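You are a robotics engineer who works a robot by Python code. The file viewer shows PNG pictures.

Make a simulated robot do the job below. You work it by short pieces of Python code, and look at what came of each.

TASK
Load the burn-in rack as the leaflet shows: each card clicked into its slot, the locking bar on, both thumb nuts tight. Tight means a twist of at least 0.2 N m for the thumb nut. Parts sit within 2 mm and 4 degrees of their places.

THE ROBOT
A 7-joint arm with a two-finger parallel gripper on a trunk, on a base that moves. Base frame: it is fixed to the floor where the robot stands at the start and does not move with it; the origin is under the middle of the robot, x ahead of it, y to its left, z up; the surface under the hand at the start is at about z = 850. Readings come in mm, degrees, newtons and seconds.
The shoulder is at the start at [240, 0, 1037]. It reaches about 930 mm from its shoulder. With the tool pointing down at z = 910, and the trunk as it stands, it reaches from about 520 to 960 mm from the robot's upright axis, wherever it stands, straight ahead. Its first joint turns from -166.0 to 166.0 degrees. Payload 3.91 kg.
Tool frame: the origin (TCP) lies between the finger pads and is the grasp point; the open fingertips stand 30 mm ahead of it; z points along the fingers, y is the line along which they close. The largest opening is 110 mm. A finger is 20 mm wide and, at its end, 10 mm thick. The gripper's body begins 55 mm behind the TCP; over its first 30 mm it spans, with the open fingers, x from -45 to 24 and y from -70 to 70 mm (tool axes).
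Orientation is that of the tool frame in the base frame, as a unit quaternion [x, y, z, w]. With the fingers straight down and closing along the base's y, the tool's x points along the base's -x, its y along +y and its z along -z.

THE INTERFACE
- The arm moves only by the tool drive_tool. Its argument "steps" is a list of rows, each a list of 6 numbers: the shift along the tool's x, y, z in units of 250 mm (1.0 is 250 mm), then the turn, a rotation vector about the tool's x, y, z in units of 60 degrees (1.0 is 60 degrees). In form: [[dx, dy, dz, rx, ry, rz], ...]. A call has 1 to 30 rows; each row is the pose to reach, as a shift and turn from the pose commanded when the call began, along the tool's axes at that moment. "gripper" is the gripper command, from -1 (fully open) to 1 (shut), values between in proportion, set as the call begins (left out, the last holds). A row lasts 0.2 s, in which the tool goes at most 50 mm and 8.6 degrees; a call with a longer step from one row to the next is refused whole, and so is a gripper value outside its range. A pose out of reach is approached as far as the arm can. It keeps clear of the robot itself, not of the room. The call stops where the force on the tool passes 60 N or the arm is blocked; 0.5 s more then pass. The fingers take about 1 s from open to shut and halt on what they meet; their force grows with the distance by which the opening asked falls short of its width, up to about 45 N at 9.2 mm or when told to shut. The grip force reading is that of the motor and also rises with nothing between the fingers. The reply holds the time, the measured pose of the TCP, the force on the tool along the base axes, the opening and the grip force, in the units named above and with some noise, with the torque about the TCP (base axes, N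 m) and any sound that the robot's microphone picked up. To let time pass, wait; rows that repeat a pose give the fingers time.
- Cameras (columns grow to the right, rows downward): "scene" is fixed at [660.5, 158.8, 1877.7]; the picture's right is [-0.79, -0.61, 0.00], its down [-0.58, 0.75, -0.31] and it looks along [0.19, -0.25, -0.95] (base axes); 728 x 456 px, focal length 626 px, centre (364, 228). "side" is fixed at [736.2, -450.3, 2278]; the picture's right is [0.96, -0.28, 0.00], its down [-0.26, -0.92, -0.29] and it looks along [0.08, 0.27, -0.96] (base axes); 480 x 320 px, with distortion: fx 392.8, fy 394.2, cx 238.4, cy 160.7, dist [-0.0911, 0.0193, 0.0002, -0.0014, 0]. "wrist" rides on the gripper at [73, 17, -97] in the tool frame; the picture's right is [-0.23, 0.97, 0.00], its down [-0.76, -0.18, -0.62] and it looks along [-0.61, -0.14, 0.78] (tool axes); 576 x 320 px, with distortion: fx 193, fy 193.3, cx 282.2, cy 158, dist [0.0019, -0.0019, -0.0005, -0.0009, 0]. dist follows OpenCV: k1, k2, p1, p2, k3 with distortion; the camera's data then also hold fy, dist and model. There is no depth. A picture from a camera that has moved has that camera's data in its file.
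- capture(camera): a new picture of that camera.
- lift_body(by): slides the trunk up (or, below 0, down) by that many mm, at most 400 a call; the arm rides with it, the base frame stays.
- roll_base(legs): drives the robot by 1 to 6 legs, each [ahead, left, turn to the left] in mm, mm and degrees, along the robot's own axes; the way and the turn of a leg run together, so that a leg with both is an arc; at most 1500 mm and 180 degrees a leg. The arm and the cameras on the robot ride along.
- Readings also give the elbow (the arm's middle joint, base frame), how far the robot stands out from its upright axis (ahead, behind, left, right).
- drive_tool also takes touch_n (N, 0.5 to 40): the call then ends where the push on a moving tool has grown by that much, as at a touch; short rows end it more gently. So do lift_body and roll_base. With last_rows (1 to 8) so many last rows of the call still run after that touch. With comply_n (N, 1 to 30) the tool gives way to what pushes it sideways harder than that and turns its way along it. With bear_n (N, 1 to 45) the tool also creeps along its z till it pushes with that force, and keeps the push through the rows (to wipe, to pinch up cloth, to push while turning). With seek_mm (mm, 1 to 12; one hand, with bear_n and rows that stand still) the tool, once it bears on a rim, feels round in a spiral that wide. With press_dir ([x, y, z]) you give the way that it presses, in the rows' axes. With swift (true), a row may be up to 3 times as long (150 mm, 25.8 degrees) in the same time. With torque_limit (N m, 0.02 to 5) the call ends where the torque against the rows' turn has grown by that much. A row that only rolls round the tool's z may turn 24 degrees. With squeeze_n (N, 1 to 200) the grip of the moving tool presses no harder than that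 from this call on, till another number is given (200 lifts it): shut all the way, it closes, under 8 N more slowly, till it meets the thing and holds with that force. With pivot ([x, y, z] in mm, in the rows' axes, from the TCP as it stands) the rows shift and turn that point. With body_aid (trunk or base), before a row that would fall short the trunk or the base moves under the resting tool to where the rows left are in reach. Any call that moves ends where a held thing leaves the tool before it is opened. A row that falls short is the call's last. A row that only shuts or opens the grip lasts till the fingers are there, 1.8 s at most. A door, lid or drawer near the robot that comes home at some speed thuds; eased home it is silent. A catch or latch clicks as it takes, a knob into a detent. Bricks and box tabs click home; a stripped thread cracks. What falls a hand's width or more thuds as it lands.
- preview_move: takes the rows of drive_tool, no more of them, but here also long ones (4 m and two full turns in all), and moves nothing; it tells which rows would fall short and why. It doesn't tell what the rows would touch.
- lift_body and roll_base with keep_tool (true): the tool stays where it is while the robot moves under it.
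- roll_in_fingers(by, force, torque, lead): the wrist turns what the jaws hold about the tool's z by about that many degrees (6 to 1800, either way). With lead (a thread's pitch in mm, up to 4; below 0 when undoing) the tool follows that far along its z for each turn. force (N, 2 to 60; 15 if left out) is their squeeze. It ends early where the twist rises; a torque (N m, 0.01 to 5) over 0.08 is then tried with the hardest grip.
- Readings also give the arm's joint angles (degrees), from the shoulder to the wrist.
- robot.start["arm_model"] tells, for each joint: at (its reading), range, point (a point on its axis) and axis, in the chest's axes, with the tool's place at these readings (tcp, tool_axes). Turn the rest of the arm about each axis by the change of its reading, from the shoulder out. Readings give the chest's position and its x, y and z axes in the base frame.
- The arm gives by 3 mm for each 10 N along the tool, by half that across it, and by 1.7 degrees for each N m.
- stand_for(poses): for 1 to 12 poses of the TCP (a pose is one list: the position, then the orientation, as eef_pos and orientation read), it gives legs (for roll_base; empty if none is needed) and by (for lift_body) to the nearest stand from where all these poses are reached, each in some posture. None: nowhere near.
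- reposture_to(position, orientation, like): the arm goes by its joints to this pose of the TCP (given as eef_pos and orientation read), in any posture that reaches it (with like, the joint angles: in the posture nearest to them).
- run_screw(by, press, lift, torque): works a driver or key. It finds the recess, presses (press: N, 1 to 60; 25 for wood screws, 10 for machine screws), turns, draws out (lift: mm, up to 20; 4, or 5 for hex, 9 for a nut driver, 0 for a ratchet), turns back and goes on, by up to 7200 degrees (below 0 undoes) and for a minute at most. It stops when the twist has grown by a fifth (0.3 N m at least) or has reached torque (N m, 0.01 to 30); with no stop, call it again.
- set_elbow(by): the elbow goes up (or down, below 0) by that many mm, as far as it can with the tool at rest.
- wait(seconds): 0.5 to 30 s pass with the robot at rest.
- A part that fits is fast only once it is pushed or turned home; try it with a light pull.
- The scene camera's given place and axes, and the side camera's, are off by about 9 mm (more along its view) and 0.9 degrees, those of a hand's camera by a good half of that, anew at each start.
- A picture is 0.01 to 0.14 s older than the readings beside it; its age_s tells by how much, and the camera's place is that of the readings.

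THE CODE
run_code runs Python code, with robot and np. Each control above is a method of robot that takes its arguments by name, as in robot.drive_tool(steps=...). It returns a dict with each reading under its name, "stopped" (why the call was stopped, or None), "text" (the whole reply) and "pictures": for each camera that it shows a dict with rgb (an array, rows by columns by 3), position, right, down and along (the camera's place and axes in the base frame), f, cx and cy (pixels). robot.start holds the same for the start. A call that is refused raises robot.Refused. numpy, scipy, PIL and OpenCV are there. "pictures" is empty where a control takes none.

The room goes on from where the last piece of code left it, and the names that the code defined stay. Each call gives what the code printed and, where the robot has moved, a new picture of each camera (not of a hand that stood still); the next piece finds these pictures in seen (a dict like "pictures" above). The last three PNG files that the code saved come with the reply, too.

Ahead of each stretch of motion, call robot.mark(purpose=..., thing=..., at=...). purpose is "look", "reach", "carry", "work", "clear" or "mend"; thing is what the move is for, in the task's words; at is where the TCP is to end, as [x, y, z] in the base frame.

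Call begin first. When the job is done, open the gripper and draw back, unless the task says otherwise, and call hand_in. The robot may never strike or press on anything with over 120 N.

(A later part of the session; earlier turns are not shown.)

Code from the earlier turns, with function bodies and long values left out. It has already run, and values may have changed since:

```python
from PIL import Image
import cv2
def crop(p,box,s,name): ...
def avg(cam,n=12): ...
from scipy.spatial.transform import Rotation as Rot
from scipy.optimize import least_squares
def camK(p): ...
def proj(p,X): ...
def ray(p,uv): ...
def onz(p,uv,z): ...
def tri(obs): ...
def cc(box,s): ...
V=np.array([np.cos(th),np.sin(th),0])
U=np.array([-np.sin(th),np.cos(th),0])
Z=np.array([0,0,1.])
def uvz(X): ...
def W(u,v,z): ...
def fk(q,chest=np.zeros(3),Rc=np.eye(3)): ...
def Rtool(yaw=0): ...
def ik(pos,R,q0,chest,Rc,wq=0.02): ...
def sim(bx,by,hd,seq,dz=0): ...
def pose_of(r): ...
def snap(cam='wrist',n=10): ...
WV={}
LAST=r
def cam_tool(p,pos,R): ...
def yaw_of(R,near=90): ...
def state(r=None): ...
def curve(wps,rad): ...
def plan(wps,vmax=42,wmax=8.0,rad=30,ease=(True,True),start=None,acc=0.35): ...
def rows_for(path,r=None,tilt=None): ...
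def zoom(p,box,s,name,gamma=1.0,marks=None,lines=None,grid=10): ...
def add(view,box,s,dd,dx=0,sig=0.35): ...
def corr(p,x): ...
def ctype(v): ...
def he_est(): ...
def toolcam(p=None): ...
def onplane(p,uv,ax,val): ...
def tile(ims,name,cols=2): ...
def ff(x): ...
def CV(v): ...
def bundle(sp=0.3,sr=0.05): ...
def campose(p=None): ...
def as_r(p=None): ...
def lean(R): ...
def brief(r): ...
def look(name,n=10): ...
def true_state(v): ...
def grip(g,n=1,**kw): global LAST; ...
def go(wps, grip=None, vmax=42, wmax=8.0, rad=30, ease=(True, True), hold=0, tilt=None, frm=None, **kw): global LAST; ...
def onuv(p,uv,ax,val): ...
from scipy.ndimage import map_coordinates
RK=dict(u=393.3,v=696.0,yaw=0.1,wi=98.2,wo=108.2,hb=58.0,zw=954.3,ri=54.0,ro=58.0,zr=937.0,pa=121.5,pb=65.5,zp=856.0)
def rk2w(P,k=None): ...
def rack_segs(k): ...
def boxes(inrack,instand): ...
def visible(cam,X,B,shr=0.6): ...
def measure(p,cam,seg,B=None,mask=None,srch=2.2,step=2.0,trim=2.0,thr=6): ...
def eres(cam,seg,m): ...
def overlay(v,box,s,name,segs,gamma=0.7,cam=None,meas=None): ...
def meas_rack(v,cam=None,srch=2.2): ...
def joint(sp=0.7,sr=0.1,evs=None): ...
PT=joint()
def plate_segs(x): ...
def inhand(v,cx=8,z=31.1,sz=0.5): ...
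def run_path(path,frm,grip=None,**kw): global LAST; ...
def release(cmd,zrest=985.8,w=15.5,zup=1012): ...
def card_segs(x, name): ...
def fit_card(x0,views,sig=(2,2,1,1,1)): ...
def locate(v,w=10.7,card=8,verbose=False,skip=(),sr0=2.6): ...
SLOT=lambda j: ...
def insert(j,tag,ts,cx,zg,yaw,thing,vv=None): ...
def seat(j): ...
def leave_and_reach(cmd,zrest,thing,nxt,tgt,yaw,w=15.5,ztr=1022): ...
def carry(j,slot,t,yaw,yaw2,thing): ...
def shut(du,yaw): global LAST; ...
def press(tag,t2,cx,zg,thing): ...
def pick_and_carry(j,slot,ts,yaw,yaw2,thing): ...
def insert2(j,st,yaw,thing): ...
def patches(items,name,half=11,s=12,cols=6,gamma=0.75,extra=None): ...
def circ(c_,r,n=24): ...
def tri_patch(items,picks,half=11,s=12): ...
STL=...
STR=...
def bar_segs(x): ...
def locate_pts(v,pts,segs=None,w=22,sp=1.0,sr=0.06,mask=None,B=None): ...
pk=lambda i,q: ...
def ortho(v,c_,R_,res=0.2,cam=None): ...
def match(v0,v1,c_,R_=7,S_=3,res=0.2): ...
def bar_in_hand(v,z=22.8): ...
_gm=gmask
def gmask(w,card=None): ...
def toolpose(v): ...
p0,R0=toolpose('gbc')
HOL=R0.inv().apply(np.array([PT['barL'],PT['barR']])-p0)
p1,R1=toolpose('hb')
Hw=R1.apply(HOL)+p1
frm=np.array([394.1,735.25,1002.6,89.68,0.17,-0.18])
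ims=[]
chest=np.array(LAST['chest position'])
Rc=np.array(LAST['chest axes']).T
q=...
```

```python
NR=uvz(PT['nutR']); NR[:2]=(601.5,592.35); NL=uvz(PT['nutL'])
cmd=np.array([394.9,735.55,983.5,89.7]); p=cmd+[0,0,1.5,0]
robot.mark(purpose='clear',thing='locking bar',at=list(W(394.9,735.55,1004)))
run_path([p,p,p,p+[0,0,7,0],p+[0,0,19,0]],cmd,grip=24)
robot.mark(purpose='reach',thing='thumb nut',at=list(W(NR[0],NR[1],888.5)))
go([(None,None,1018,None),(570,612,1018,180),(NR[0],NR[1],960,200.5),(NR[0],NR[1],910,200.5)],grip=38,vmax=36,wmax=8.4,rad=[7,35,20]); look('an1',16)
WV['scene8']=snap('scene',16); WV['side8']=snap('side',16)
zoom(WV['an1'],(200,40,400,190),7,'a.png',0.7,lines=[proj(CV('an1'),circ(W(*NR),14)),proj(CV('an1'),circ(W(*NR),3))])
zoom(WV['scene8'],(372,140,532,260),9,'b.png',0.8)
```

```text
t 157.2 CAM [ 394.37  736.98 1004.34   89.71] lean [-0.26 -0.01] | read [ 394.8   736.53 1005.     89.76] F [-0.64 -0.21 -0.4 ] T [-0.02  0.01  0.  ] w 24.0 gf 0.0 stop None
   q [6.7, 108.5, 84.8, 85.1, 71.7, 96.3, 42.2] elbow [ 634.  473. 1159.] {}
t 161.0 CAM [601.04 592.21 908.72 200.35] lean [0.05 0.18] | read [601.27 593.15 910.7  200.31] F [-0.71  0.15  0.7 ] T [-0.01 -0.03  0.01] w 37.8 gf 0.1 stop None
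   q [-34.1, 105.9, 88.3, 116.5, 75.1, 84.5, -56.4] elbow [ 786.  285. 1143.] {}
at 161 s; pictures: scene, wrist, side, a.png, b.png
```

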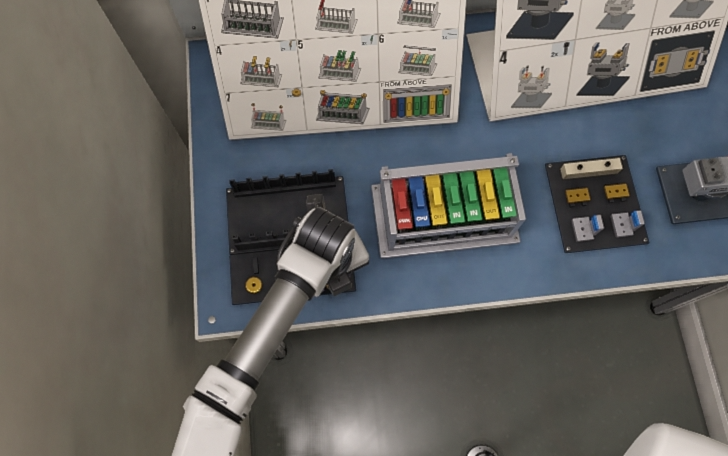

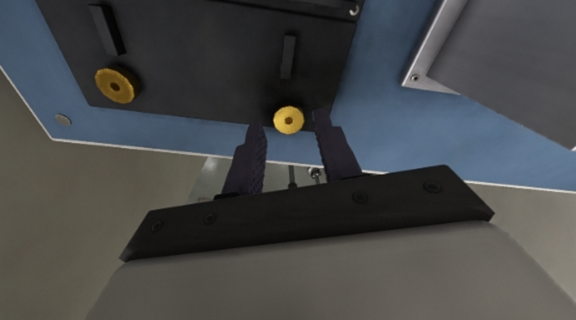

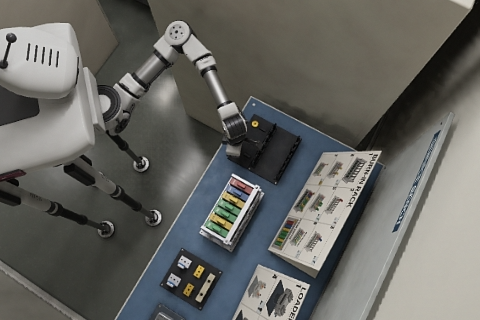

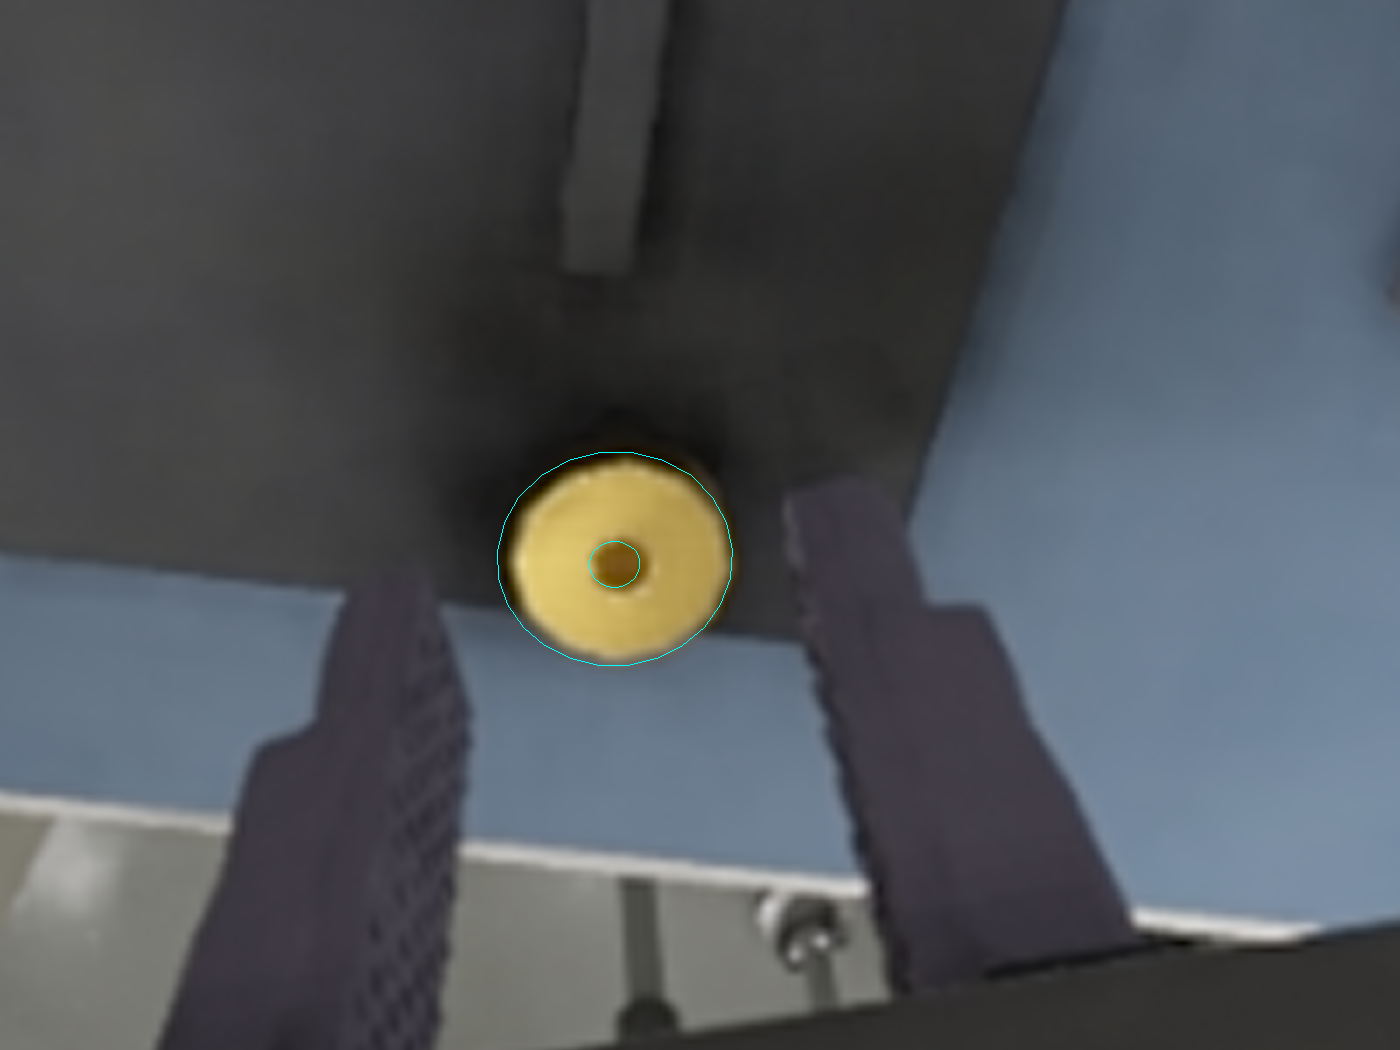

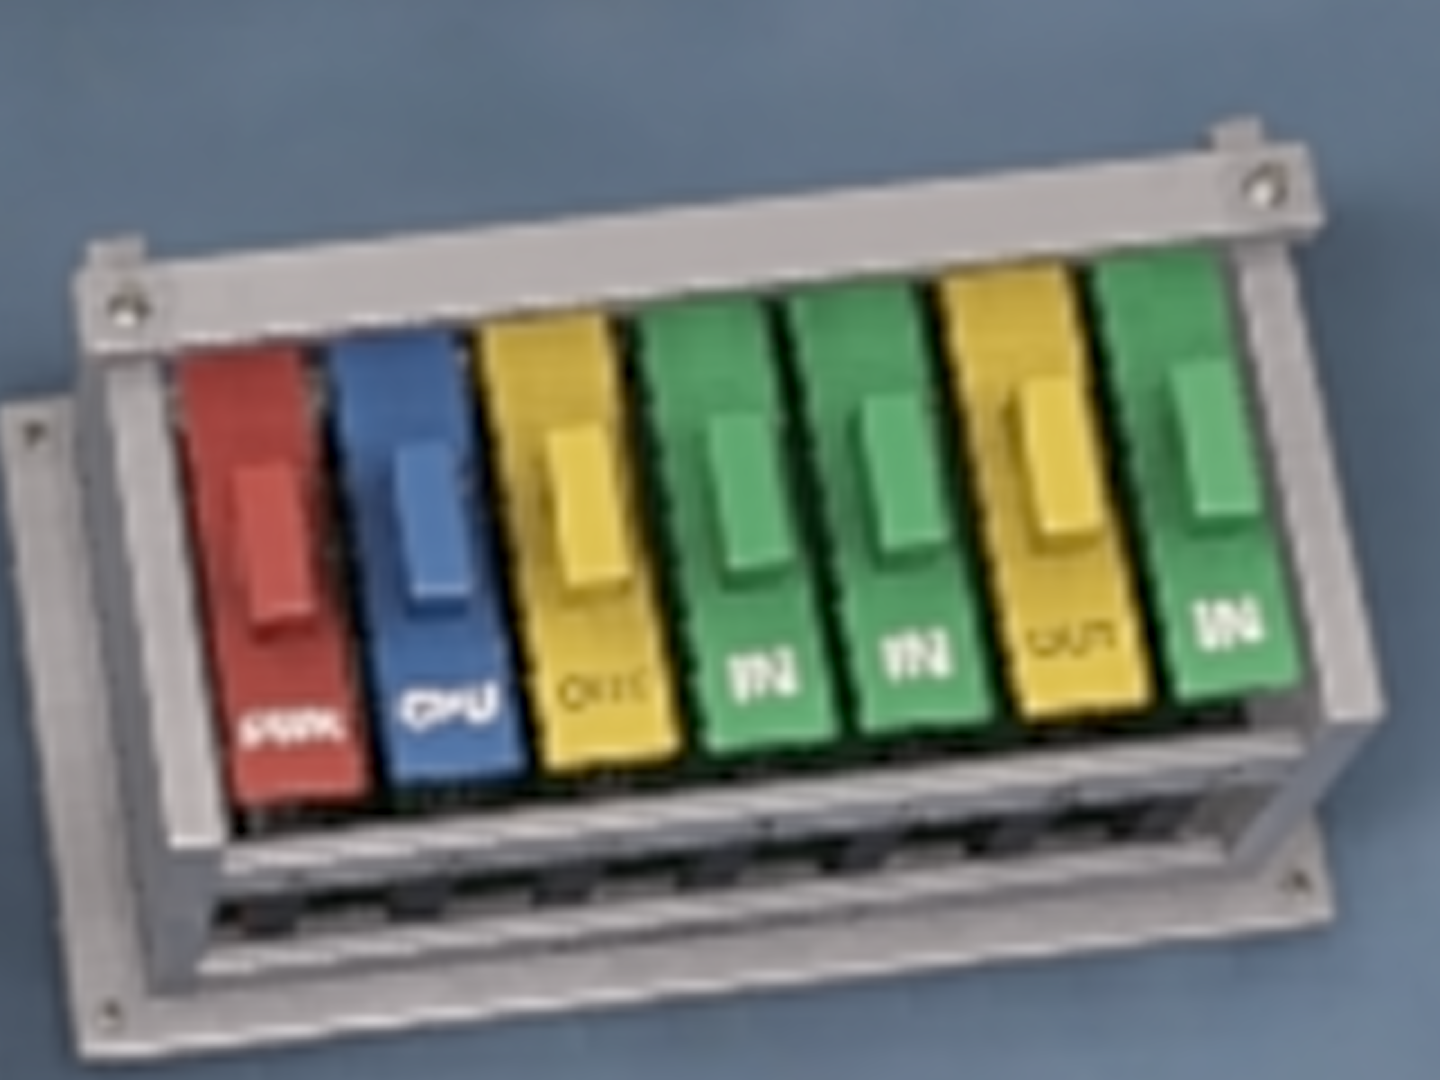

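```python
def nut_centre(v,X,cam=None,ax=None,r0=12.9):
    # fits the bright top face as a circle on its plane; returns pixel of the centre, 3D centre, radius, phase of the 12 corners
    cam=cam or CV(v); a,b_=ax if ax is not None else (U,V); X=np.array(X,float); img=WV[v]['flt']; y=(img[...,0]+img[...,1])/2-img[...,2]*0.3
    for it in range(3):
        ang=np.linspace(0,2*np.pi,180,endpoint=False); rr=np.arange(r0-3,r0+3,0.05); Pn=[]
        for t in ang:
            q=proj(cam,X+np.outer(rr,a*np.cos(t)+b_*np.sin(t))); pr=map_coordinates(y,[q[:,1],q[:,0]],order=1,mode='nearest')
            g=pr[:-16]-pr[16:]; j=g.argmax(); Pn.append((t,rr[j+8],g[j]))
        Pn=np.array(Pn); ok=Pn[:,2]>0.35*np.median(Pn[:,2]); t,r_=Pn[ok,0],Pn[ok,1]
        s=least_squares(lambda x:x[0]*np.cos(t)+x[1]*np.sin(t)+x[2]+x[3]*np.cos(12*t)+x[4]*np.sin(12*t)-r_,[0,0,r0,0,0],loss='soft_l1',f_scale=0.15)
        X=X+a*s.x[0]+b_*s.x[1]
    return proj(cam,X)[0],X,s.x[2],np.degrees(np.arctan2(s.x[4],s.x[3]))/12,np.hypot(*s.x[3:]),np.std(s.fun)
qR=nut_centre('an1',W(*NR)); qL=nut_centre('an1',W(*NL)); print(uvz(qR[1]),qR[2:],uvz(qL[1]),qL[2:])
for v in('scene','a3','a6','a2','h_4'): print(v,[(uvz(q[1]).round(2),round(q[2],2),round(q[3],1)) for q in(nut_centre(v,W(*NR)),nut_centre(v,W(*NL)))])
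bx=patches([('an1',np.array([PT[n]])) for n in('ssFR','rsFL','nutR','nutL')],'a.png',half=16,s=12,cols=4)
```

```text
[600.7  592.29 868.16] (np.float64(12.544902530658339), np.float64(-5.443879504808677), np.float64(0.1544967554992007), np.float64(0.19017866623469346)) [732.4  603.1  868.42] (np.float64(12.706678040531957), np.float64(-4.294207852108917), np.float64(0.152240962523186), np.float64(0.1807319690444275))
scene [(array([601.29, 592.06, 868.16]), np.float64(12.93), np.float64(-6.9)), (array([733.9 , 603.5 , 868.42]), np.float64(12.9), np.float64(1.2))]
a3 [(array([601.67, 591.69, 868.16]), np.float64(12.89), np.float64(-4.3)), (array([734.52, 602.84, 868.42]), np.float64(13.03), np.float64(-1.8))]
a6 [(array([601.92, 594.56, 868.16]), np.float64(13.18), np.float64(-5.8)), (array([733.89, 603.29, 868.42]), np.float64(12.75), np.float64(-12.4))]
a2 [(array([601.42, 591.68, 868.16]), np.float64(13.06), np.float64(0.0)), (array([736.12, 602.4 , 868.42]), np.float64(10.93), np.float64(-14.6))]
h_4 [(array([601.57, 592.39, 868.16]), np.float64(12.65), np.float64(-4.8)), (array([734.33, 603.28, 868.42]), np.float64(13.21), np.float64(-2.9))]
at 161 s; pictures: a.png
```

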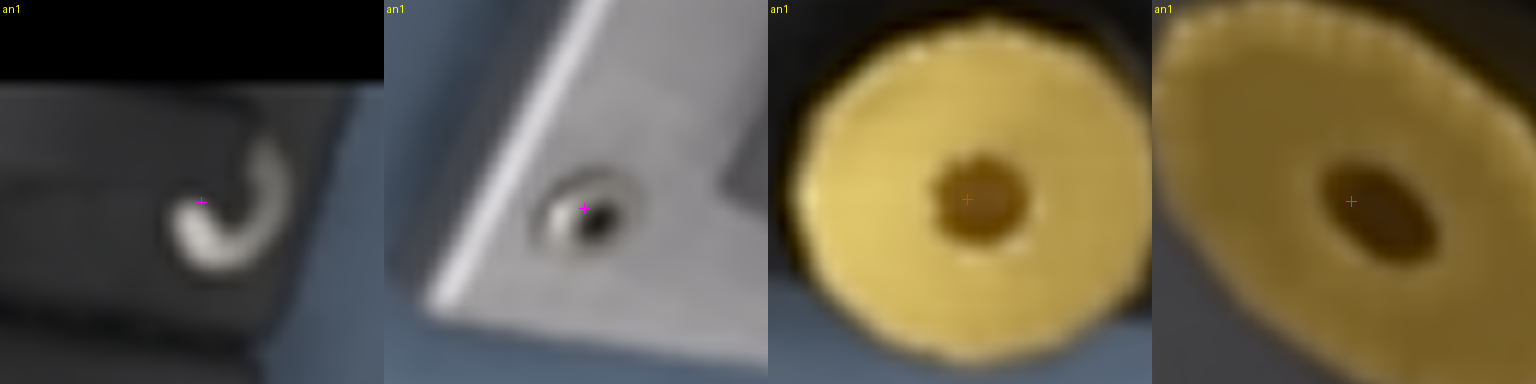

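```python
NR[:2]=(601.45,592.2); NL[:2]=(734.0,603.45)
ts=locate_pts('an1',[(W(*NR),qR[0]),(W(*NL),qL[0]),(PT['ssFR'],pk(0,(230,198))),(PT['rsFL'],pk(1,(208,217)))])
frm=ts.copy(); frm[4:]*=0.7; frm[:2]+=0.15*(NR[:2]-ts[:2])
go([(NR[0],NR[1],905,200.5),(NR[0],NR[1],889,200.5)],vmax=5,rad=3,frm=frm,touch_n=4); look('gn1',12)
qR=nut_centre('gn1',W(*NR)); qL=nut_centre('gn1',W(*NL))
tg=locate_pts('gn1',[(W(*NR),qR[0]),(W(*NL),qL[0])])
p0,R0=toolpose('gn1'); print('nut in tool',R0.inv().apply(W(*NR)-p0))
zoom(WV['gn1'],(200,40,400,190),7,'a.png',0.7)
```

```text
an1 vision [602.28 592.31 909.05 200.33   0.06   0.17] corr [-1.18 -0.03 -0.42  0.01  0.02 -0.01] pt res [ 0.5  0.1 -0.3 -0.5 -0.8  0.8  0.6 -0.5] {}
t 162.7 CAM [600.65 593.27 891.19 200.83] lean [ 0.07 -0.03] | read [601.27 593.01 889.3  200.78] F [-0.07 -0.07  0.2 ] T [-0.01 -0.01  0.03] w 37.8 gf 0.1 stop None
   q [-33.9, 104.7, 90.6, 117.2, 77.2, 82.8, -57.5] elbow [ 785.  283. 1131.] {}
gn1 vision [601.15 592.71 889.68 200.82   0.05  -0.03] corr [-0.57 -0.57  1.49  0.   -0.   -0.02] pt res [-0.2  0.2  0.2 -0.2] {}
nut in tool [-0.37 -0.44 21.52]
at 163 s; pictures: scene, wrist, side, a.png
```

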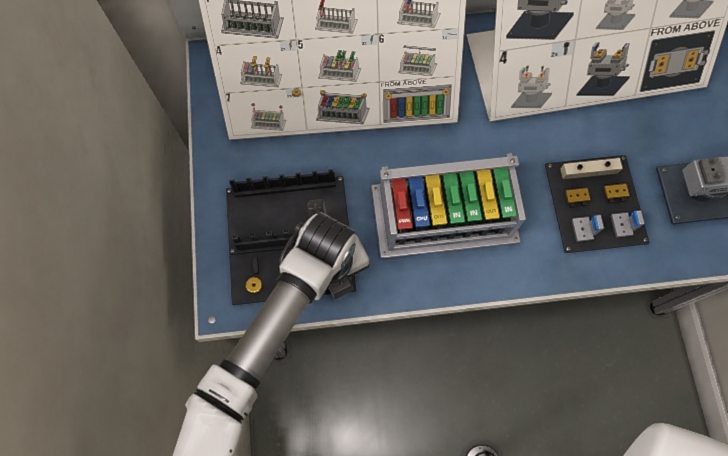

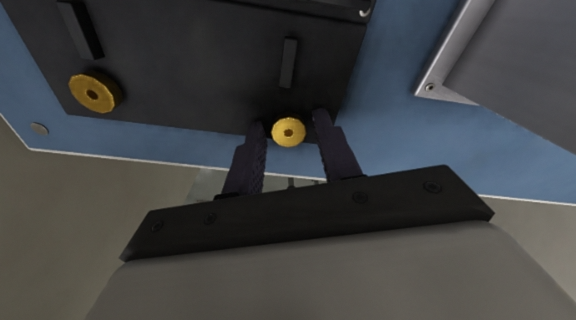

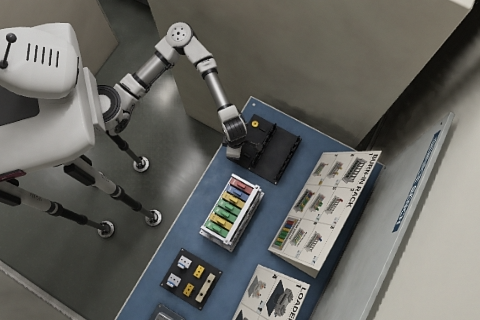

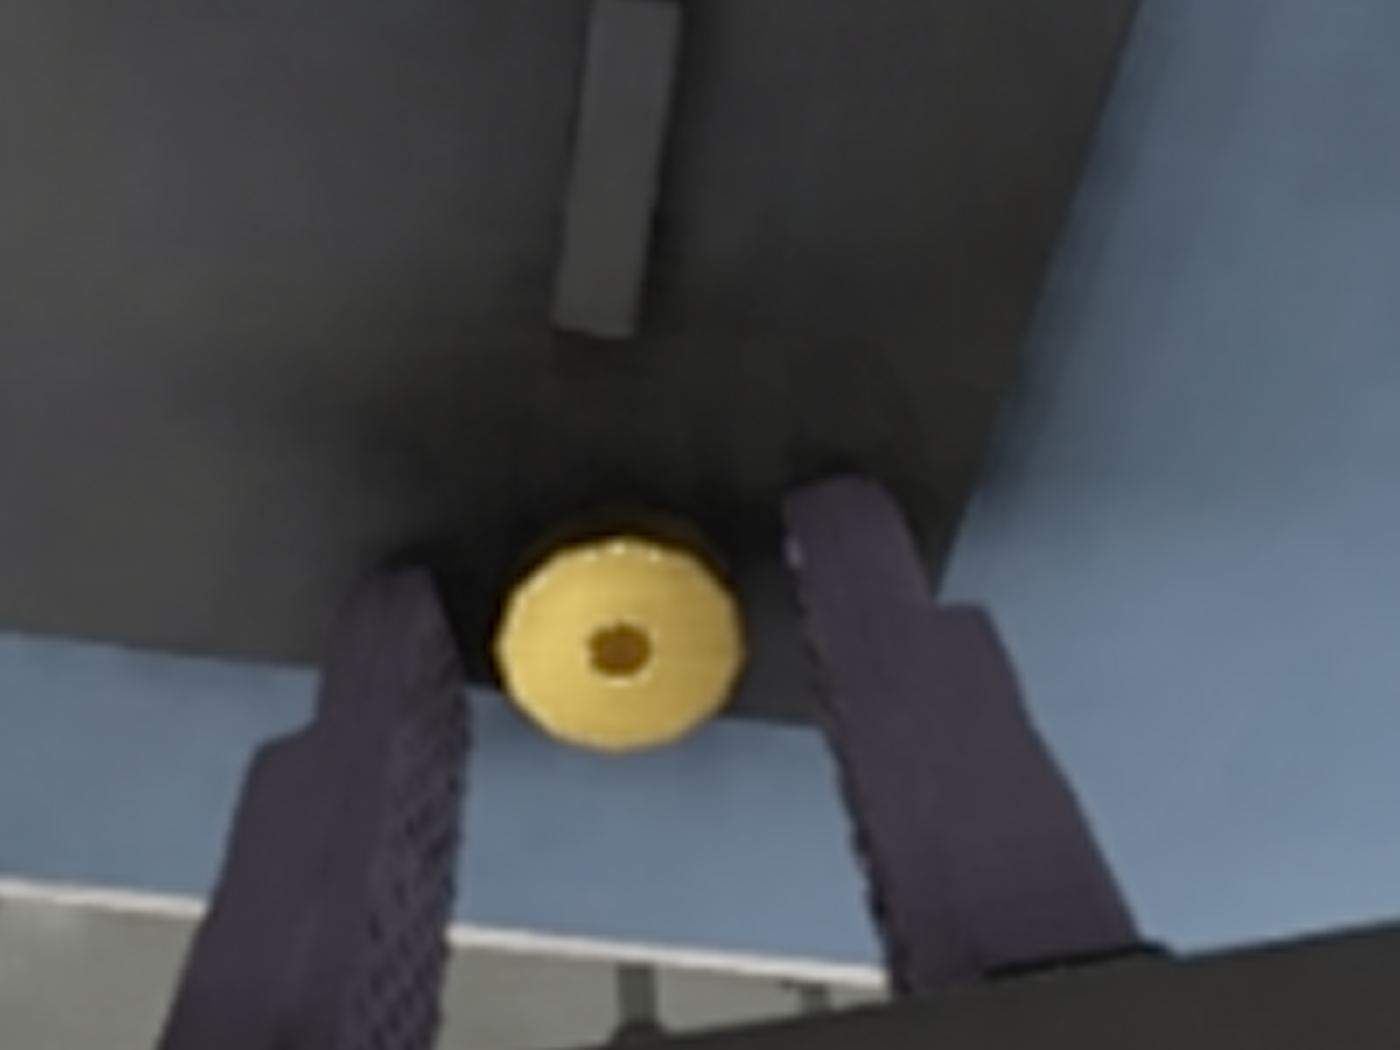

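```python
SL=uvz(STL); SR=uvz(STR)
grip(1); look('gn1c',12)
def nut_in_hand(v,z):
    q=nut_centre(v,np.array([0,0,z]),cam=toolcam(),ax=(np.array([1.,0,0]),np.array([0,1.,0]))); print(v,'nut in hand',q[1],'r %.2f phase %.1f amp %.2f sd %.2f'%q[2:]); return q[1]
nh=nut_in_hand('gn1',21.5); nh=nut_in_hand('gn1c',21.5)
if 24<LAST['gripper_width']<30:
    robot.mark(purpose='carry',thing='thumb nut',at=list(W(SL[0],SL[1],1010)))
    go([(None,None,985,215),(565,645,1032,250),(SL[0],SL[1],1032,295),(SL[0],SL[1],1017,295)],vmax=28,wmax=8.0,rad=[35,35,8],hold=1); look('hn1',16)
    nh=nut_in_hand('hn1',21.5)
    overlay('hn1',(130,0,450,190),5,'a.png',rack_segs(RK),0.7)
```

```text
t 163.7 CAM [603.21 593.27 889.31 200.76] lean [0.06 0.03] | read [602.4  592.71 889.8  200.78] F [-0.36 -0.92 -0.3 ] T [-0.01  0.02  0.01] w 23.6 gf 45.2 stop None
   q [-34.0, 104.6, 90.6, 117.2, 77.3, 82.8, -57.4] elbow [ 787.  286. 1133.] {'mean force': [0.08, -0.19, -0.12]}
gn1 nut in hand [-0.28 -0.23 21.5 ] r 12.71 phase 14.8 amp 0.16 sd 0.18
gn1c nut in hand [-0.38 -0.21 21.5 ] r 12.65 phase 14.3 amp 0.13 sd 0.74
at 164 s; pictures: scene, wrist, side
```

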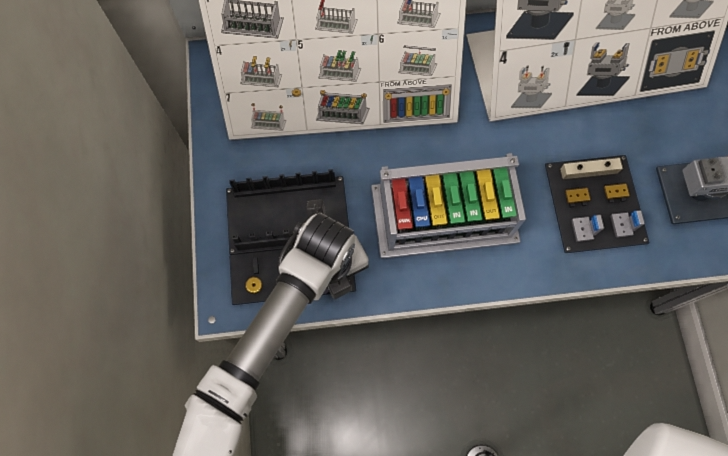

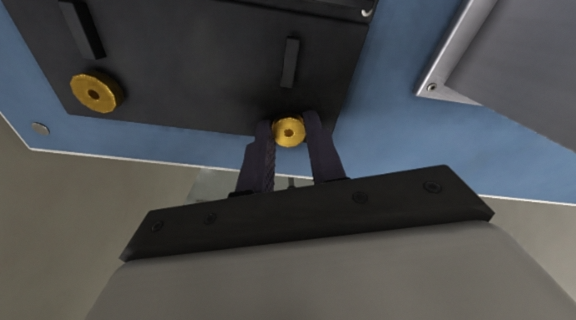

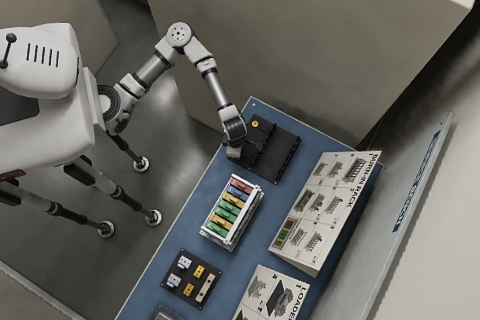

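```python
NEAR=[200]
def yaw_of(R,near=None):
    near=NEAR[0] if near is None else near
    x=R.apply([1,0,0]); a=np.degrees(np.arctan2(-(x@U),-(x@V)))
    return a+360*np.round((near-a)/360)
robot.mark(purpose='carry',thing='thumb nut',at=list(W(SL[0],SL[1],1010)))
go([(None,None,985,215),(565,645,1032,250),(SL[0],SL[1],1032,295),(SL[0],SL[1],1017,295)],vmax=28,wmax=8.0,rad=[35,35,8],hold=1); look('hn1',16)
nh=nut_in_hand('hn1',21.5)
overlay('hn1',(130,0,450,190),5,'a.png',rack_segs(RK),0.7)
```

```text
t 167.3 CAM [ 494.05  736.24 1017.68  294.76] lean [0.18 0.17] | read [ 494.8   736.9  1017.7   294.82] F [-0.07 -0.35 -0.5 ] T [ 0.06 -0.01 -0.02] w 23.6 gf 45.4 stop None
   q [-4.0, 115.1, 90.0, 84.8, 65.3, 92.1, -150.4] elbow [ 678.  425. 1193.] {}
hn1 nut in hand [-0.3  -0.06 21.5 ] r 12.87 phase -8.8 amp 0.02 sd 1.03
at 167 s; pictures: scene, wrist, side, a.png
```

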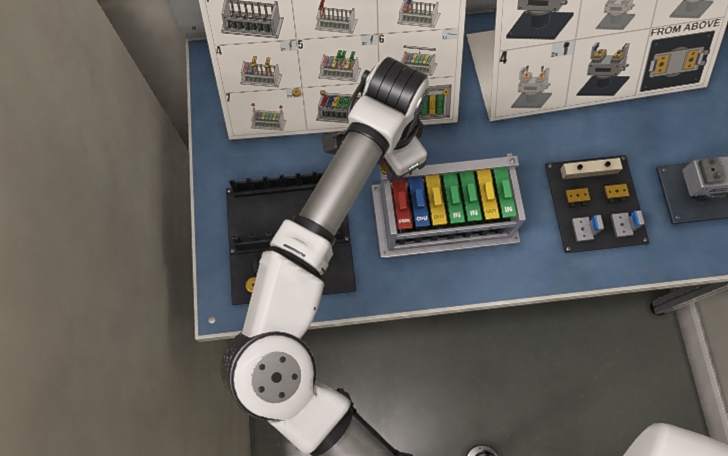

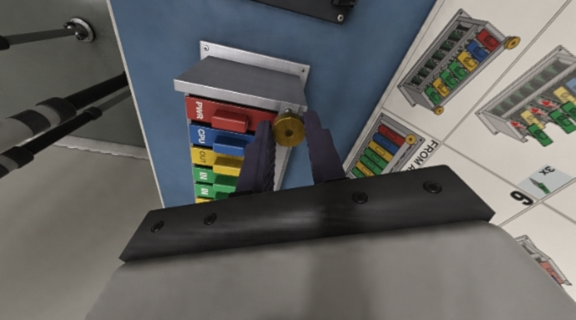

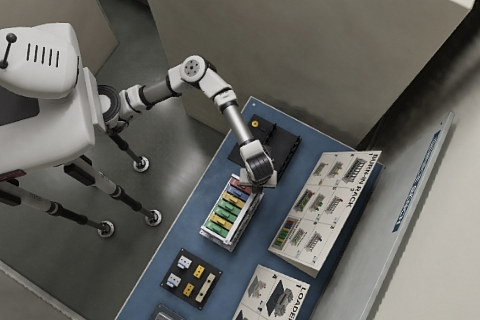

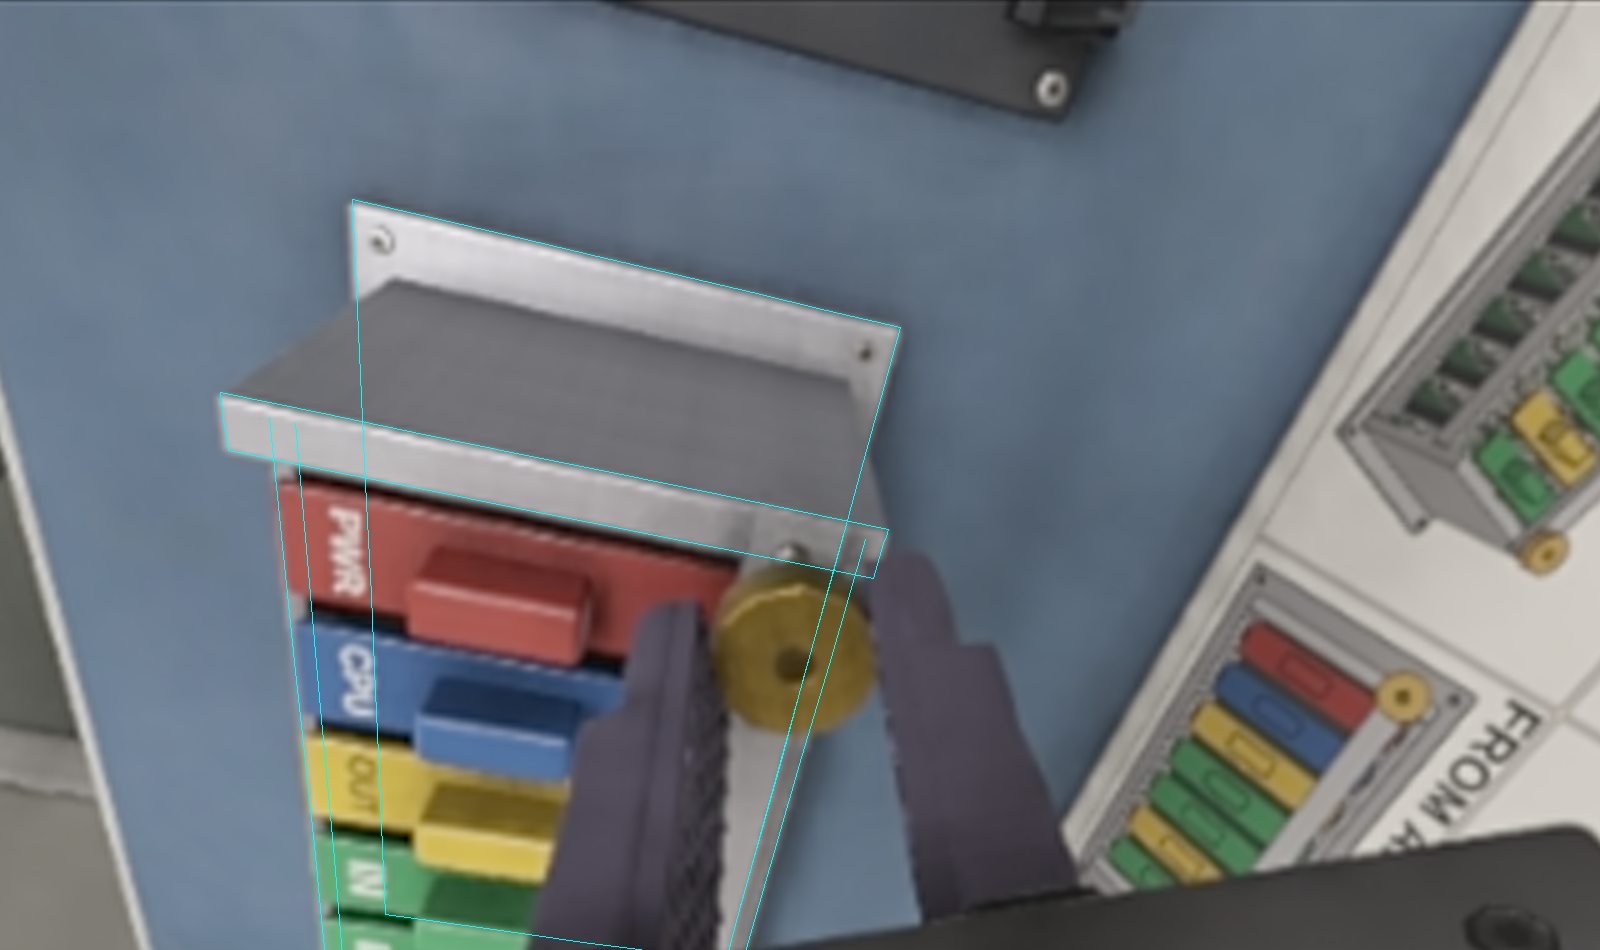

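```python
_gm2=gmask; _bx=boxes
def gmask(w,card=None):
    if card=='nut':
        m=_gm(w,None); t=np.linspace(0,6.3,20); P=proj(toolcam(),[(14*np.cos(a),14*np.sin(a),z) for a in t for z in(20,34)]); m2=np.zeros_like(m); cv2.fillConvexPoly(m2,cv2.convexHull(P.round().astype(np.int32)),1)
        return np.maximum(m,cv2.dilate(m2,np.ones((5,5),np.uint8)))
    return _gm2(w,card)
def boxes(a,b_): return np.vstack([_bx(a,b_),[279,507,725.5,745.5,953,964.5]])
tn=locate('hn1',24,'nut',True,skip=('Bri','Bro'))
p1,R1=toolpose('hn1'); print('nut bottom centre',uvz(R1.apply([nh[0],nh[1],38])+p1),'stud',SL)
BAR2=np.array([393.05,735.7,963.1,-0.22,112,8.])
overlay('hn1',(255,85,325,190),12,'a.png',bar_segs(BAR2),0.7)
```

```text
hn1 vision [ 494.39  736.45 1017.13  294.83    0.17    0.17] corr [ 0.2  -0.57  0.25  0.   -0.04  0.06] med|e| 0.22
{'Lwi': 0.01, 'Lwo': -0.18, 'LwF': 0.12, 'Bpl': -0.44, 'Fro': 0.22, 'Fpl': 0.25, 'r1l': 0.12, 'r1r': 0.11, 'r1F': -0.48, 'r2l': -0.08, 'r2r': -0.19, 'r2F': -0.38, 'r3l': 0.01, 'r3r': -0.19, 'r3F': 0.31, 'r4l': 0.22, 'r4r': 0.22, 'r4F': 0.46, 'r5l': 0.37, 'r5F': 0.81}
nut bottom centre [494.2  736.63 979.13] stud [496.4  736.12 972.37]
at 167 s; pictures: a.png
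```

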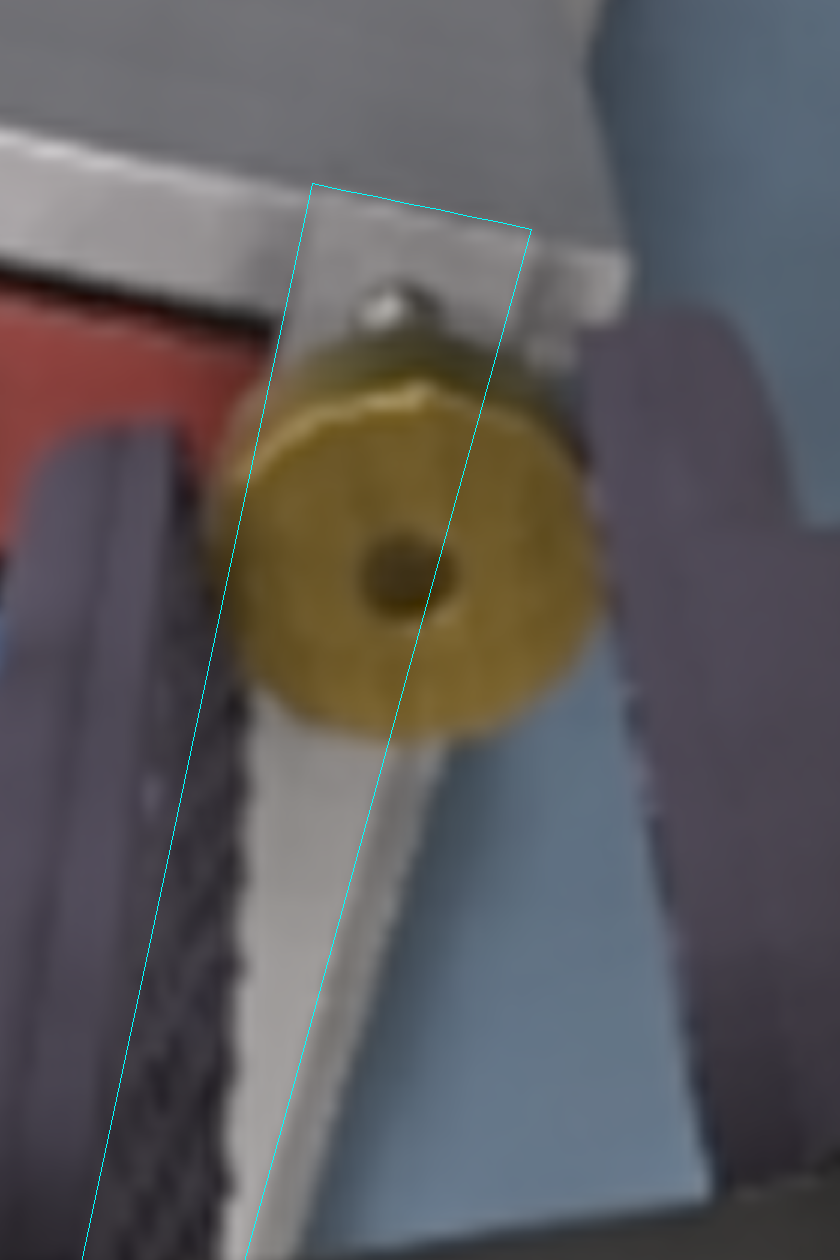

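```python
NEAR[0]=280
frm=tn.copy(); frm[4:]*=0.7; frm[0]+=0.3
go([(496.65,736.0,1015,295),(496.65,736.0,1003,295)],vmax=1.5,rad=1,frm=frm,touch_n=3); look('cn1',12)
t=locate('cn1',24,'nut',False,skip=('Bri','Bro')); nh=nut_in_hand('cn1',21.5)
p1,R1=toolpose('cn1'); print('nut bottom centre',uvz(R1.apply([nh[0],nh[1],38])+p1),'stud',SL)
zoom(WV['cn1'],(245,85,335,170),12,'a.png',0.6)
```

```text
t 170.0 CAM [ 495.75  735.9  1002.6   295.34] lean [-0.24 -0.28] | read [ 495.99  735.54 1003.6   295.24] F [ 1.63 -0.09  0.  ] T [ 0.01 -0.01 -0.01] w 23.6 gf 45.2 stop None
   q [-4.2, 113.4, 89.9, 85.4, 66.3, 92.0, -151.1] elbow [ 683.  428. 1185.] {}
cn1 vision [ 496.09  735.61 1003.35  295.36   -0.28   -0.29] corr [-0.21  0.07 -0.84  0.04  0.    0.03] med|e| 0.16
cn1 nut in hand [-0.31  0.05 21.5 ] r 12.89 phase -9.1 amp 0.13 sd 1.09
nut bottom centre [495.64 735.59 965.35] stud [496.4  736.12 972.37]
at 170 s; pictures: scene, wrist, side, a.png
```

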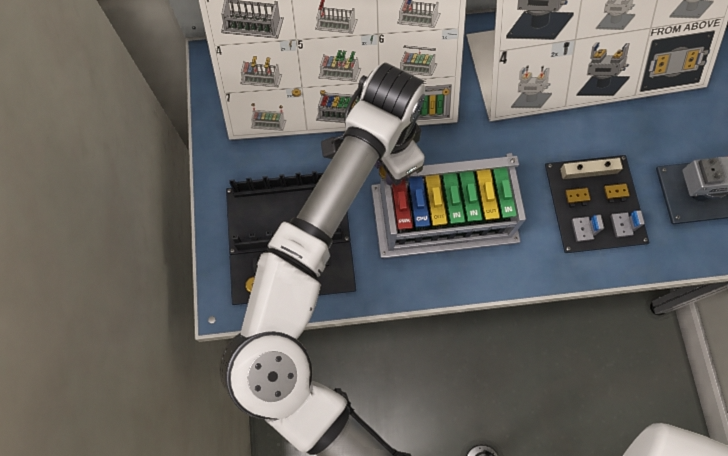

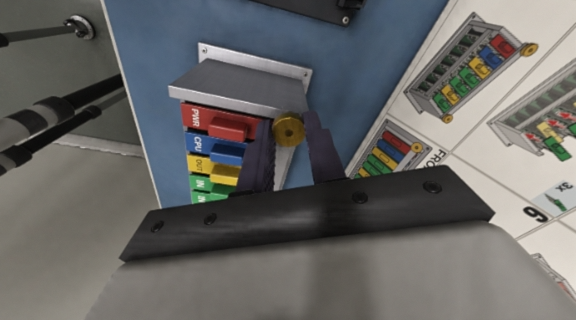

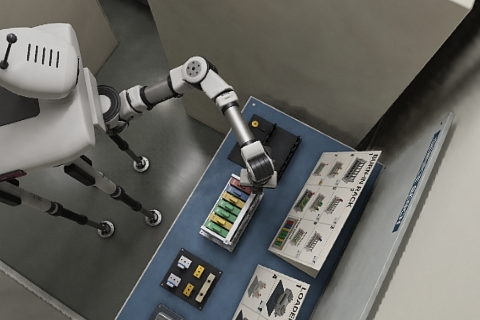

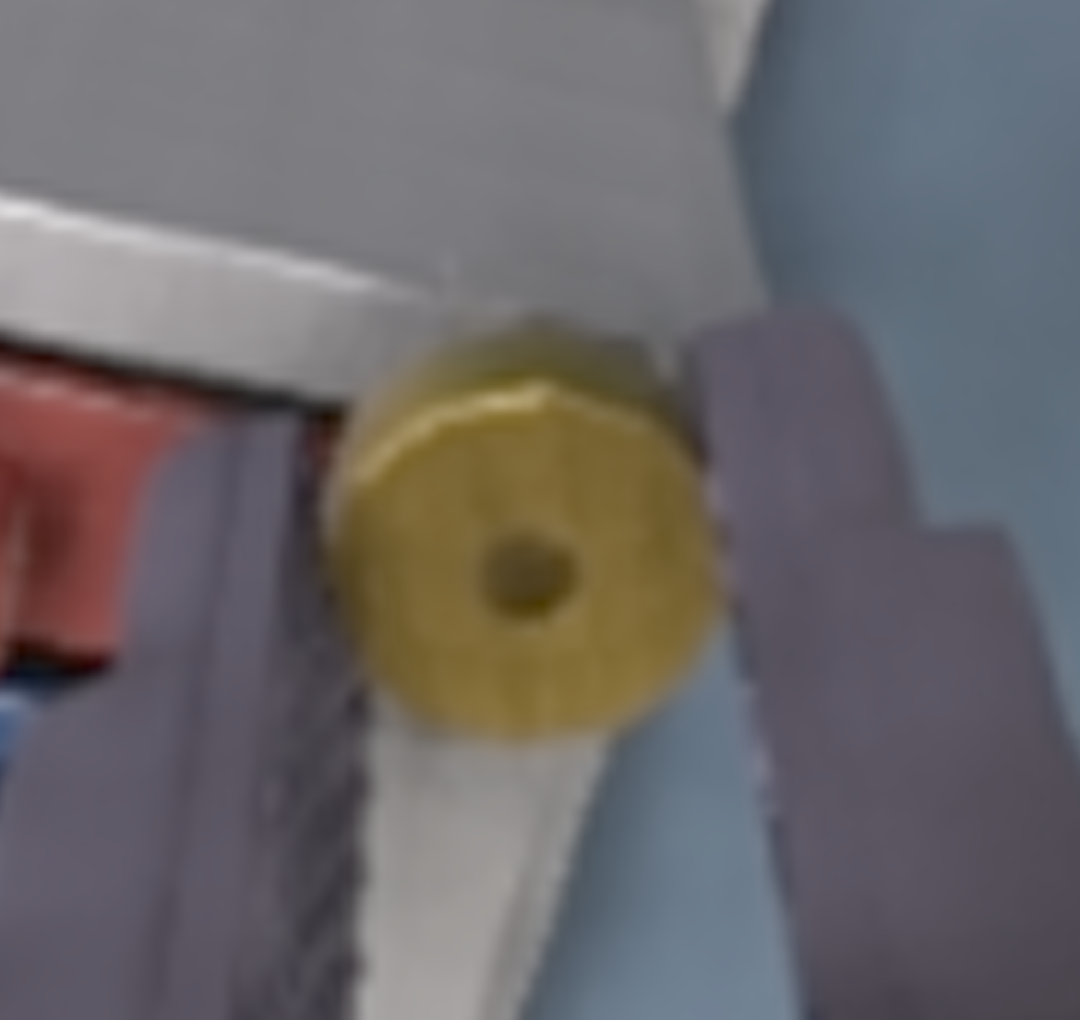

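```python
frm=t.copy(); frm[4:]*=0.5; frm[0]-=0.1
go([(496.55,735.95,1002,295.3),(496.55,735.95,996,295.3)],vmax=1.0,rad=0.5,frm=frm,touch_n=4); look('cn1b',12)
t=locate('cn1b',24,'nut',False,skip=('Bri','Bro')); nh=nut_in_hand('cn1b',21.5)
p1,R1=toolpose('cn1b'); print('nut bottom centre',uvz(R1.apply([nh[0],nh[1],36])+p1),'stud',SL); print(LAST['text'])
```

```text
t 171.7 CAM [ 495.99  735.11 1002.02  295.36] lean [-0.18 -0.26] | read [ 497.33  735.31 1001.4   295.24] F [0.01 0.71 0.5 ] T [-0.05 -0.01 -0.02] w 23.0 gf 44.2 stop stopped in row 6: the force on the tool changed by as much as was asked; the commanded pose now lies on the row's line, as far along as the tool got
   q [-4.2, 113.3, 90.1, 85.5, 66.4, 91.9, -151.2] elbow [ 683.  428. 1185.] {'stopped in row 6': "the force on the tool changed by as much as was asked; the commanded pose now lies on the row's line, as far along as the tool got"}
cn1b vision [ 496.32  735.68 1001.39  295.38   -0.21   -0.25] corr [ 0.61 -0.62  0.36  0.03 -0.01  0.01] med|e| 0.20
cn1b nut in hand [-0.03  0.08 21.5 ] r 12.78 phase -10.8 amp 0.13 sd 0.97
nut bottom centre [496.2  735.61 965.39] stud [496.4  736.12 972.37]
t: 171.7
eef_pos: [869.8, -177.4, 1001.4]
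orientation: [0.821, 0.571, -0.002, -0.003]
wrist_force: [0.5, -0.5, 0.5]
wrist_torque: [-0.04, -0.03, -0.02]
gripper_width: 23.0
grasp_force: 44.2
joint angles: [-4.2, 113.3, 90.1, 85.5, 66.4, 91.9, -151.2]
elbow: [787.2, 172.1, 1184.8]
joints allow a turn about the tool's z of: [320.0, -20.0]
trunk travel left (down, up): [-554.0, 128.0]
robot x, y, heading: [213.5, 181.3, 0.2]
stands out: [722.0, 340.0, 340.0, 409.0]
chest position: [353.2, 180.8, 1039.6]
chest axes: [[1.0, 0.0025, 0.0], [-0.0025, 1.0, 0.0], [0.0, 0.0, 1.0]]
stopped in row 6: the force on the tool changed by as much as was asked; the commanded pose now lies on the row's line, as far along as the tool got
at 172 s; pictures: scene, wrist, side
```

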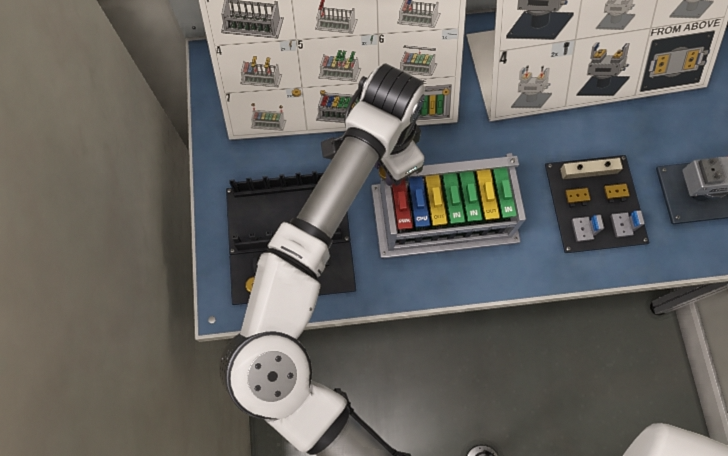

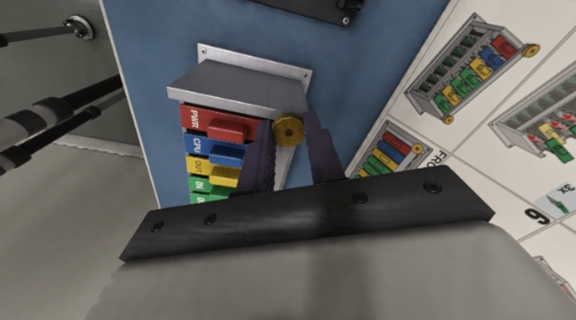

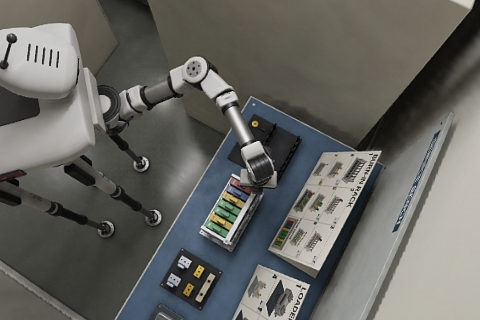

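```python
def twist(total,step=18,**kw):
    global LAST
    n=int(np.ceil(abs(total)/step))+2; v=np.ones(n); v[0]=0.4; v[1]=0.8; v[-1]=0.4; v[-2]=0.8; a=np.cumsum(v)/v.sum()*total
    LAST=robot.drive_tool(steps=[[0,0,0,0,0,float(x/60)] for x in a],**kw); brief(LAST); return LAST
robot.mark(purpose='work',thing='thumb nut',at=list(W(496.4,736.0,999)))
twist(300,bear_n=4,torque_limit=0.12); print(LAST['text']); NEAR[0]=0
look('tn1',12); t=locate('tn1',24,'nut',False,skip=('Bri','Bro')); nh=nut_in_hand('tn1',21.5)
zoom(WV['tn1'],(220,60,360,180),10,'a.png',0.6)
```

```text
t 175.9 CAM [ 494.02  734.69 1000.21  354.91] lean [-0.05  0.11] | read [ 496.27  735.96 1001.    354.93] F [-3.32  0.11  3.9 ] T [ 0.02  0.04 -0.01] w 23.0 gf 45.2 stop None
   q [-2.3, 98.2, 74.1, 86.0, 82.6, 106.2, 144.9] elbow [ 690.  449. 1099.] {}
t: 175.9
eef_pos: [869.5, -178.6, 1001.0]
orientation: [0.428, 0.904, -0.001, 0.0]
wrist_force: [-2.3, -2.4, 3.9]
wrist_torque: [0.04, -0.01, -0.01]
gripper_width: 23.0
grasp_force: 45.2
joint angles: [-2.3, 98.2, 74.1, 86.0, 82.6, 106.2, 144.9]
elbow: [807.0, 161.5, 1099.3]
joints allow a turn about the tool's z of: [20.0, -320.0]
trunk travel left (down, up): [-554.0, 128.0]
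robot x, y, heading: [213.5, 181.3, 0.2]
stands out: [714.0, 340.0, 340.0, 415.0]
chest position: [352.9, 180.8, 1039.7]
chest axes: [[1.0, 0.0026, 0.0005], [-0.0026, 1.0, 0.0], [-0.0005, 0.0, 1.0]]
tn1 vision [ 495.95  736.38 1000.9    -4.91    0.03    0.01] corr [ 2.05  1.49  0.11 -0.12 -0.14  0.12] med|e| 0.22
tn1 nut in hand [-0.16  0.08 21.5 ] r 12.85 phase -9.3 amp 0.16 sd 0.67
at 176 s; pictures: scene, wrist, side, a.png
```

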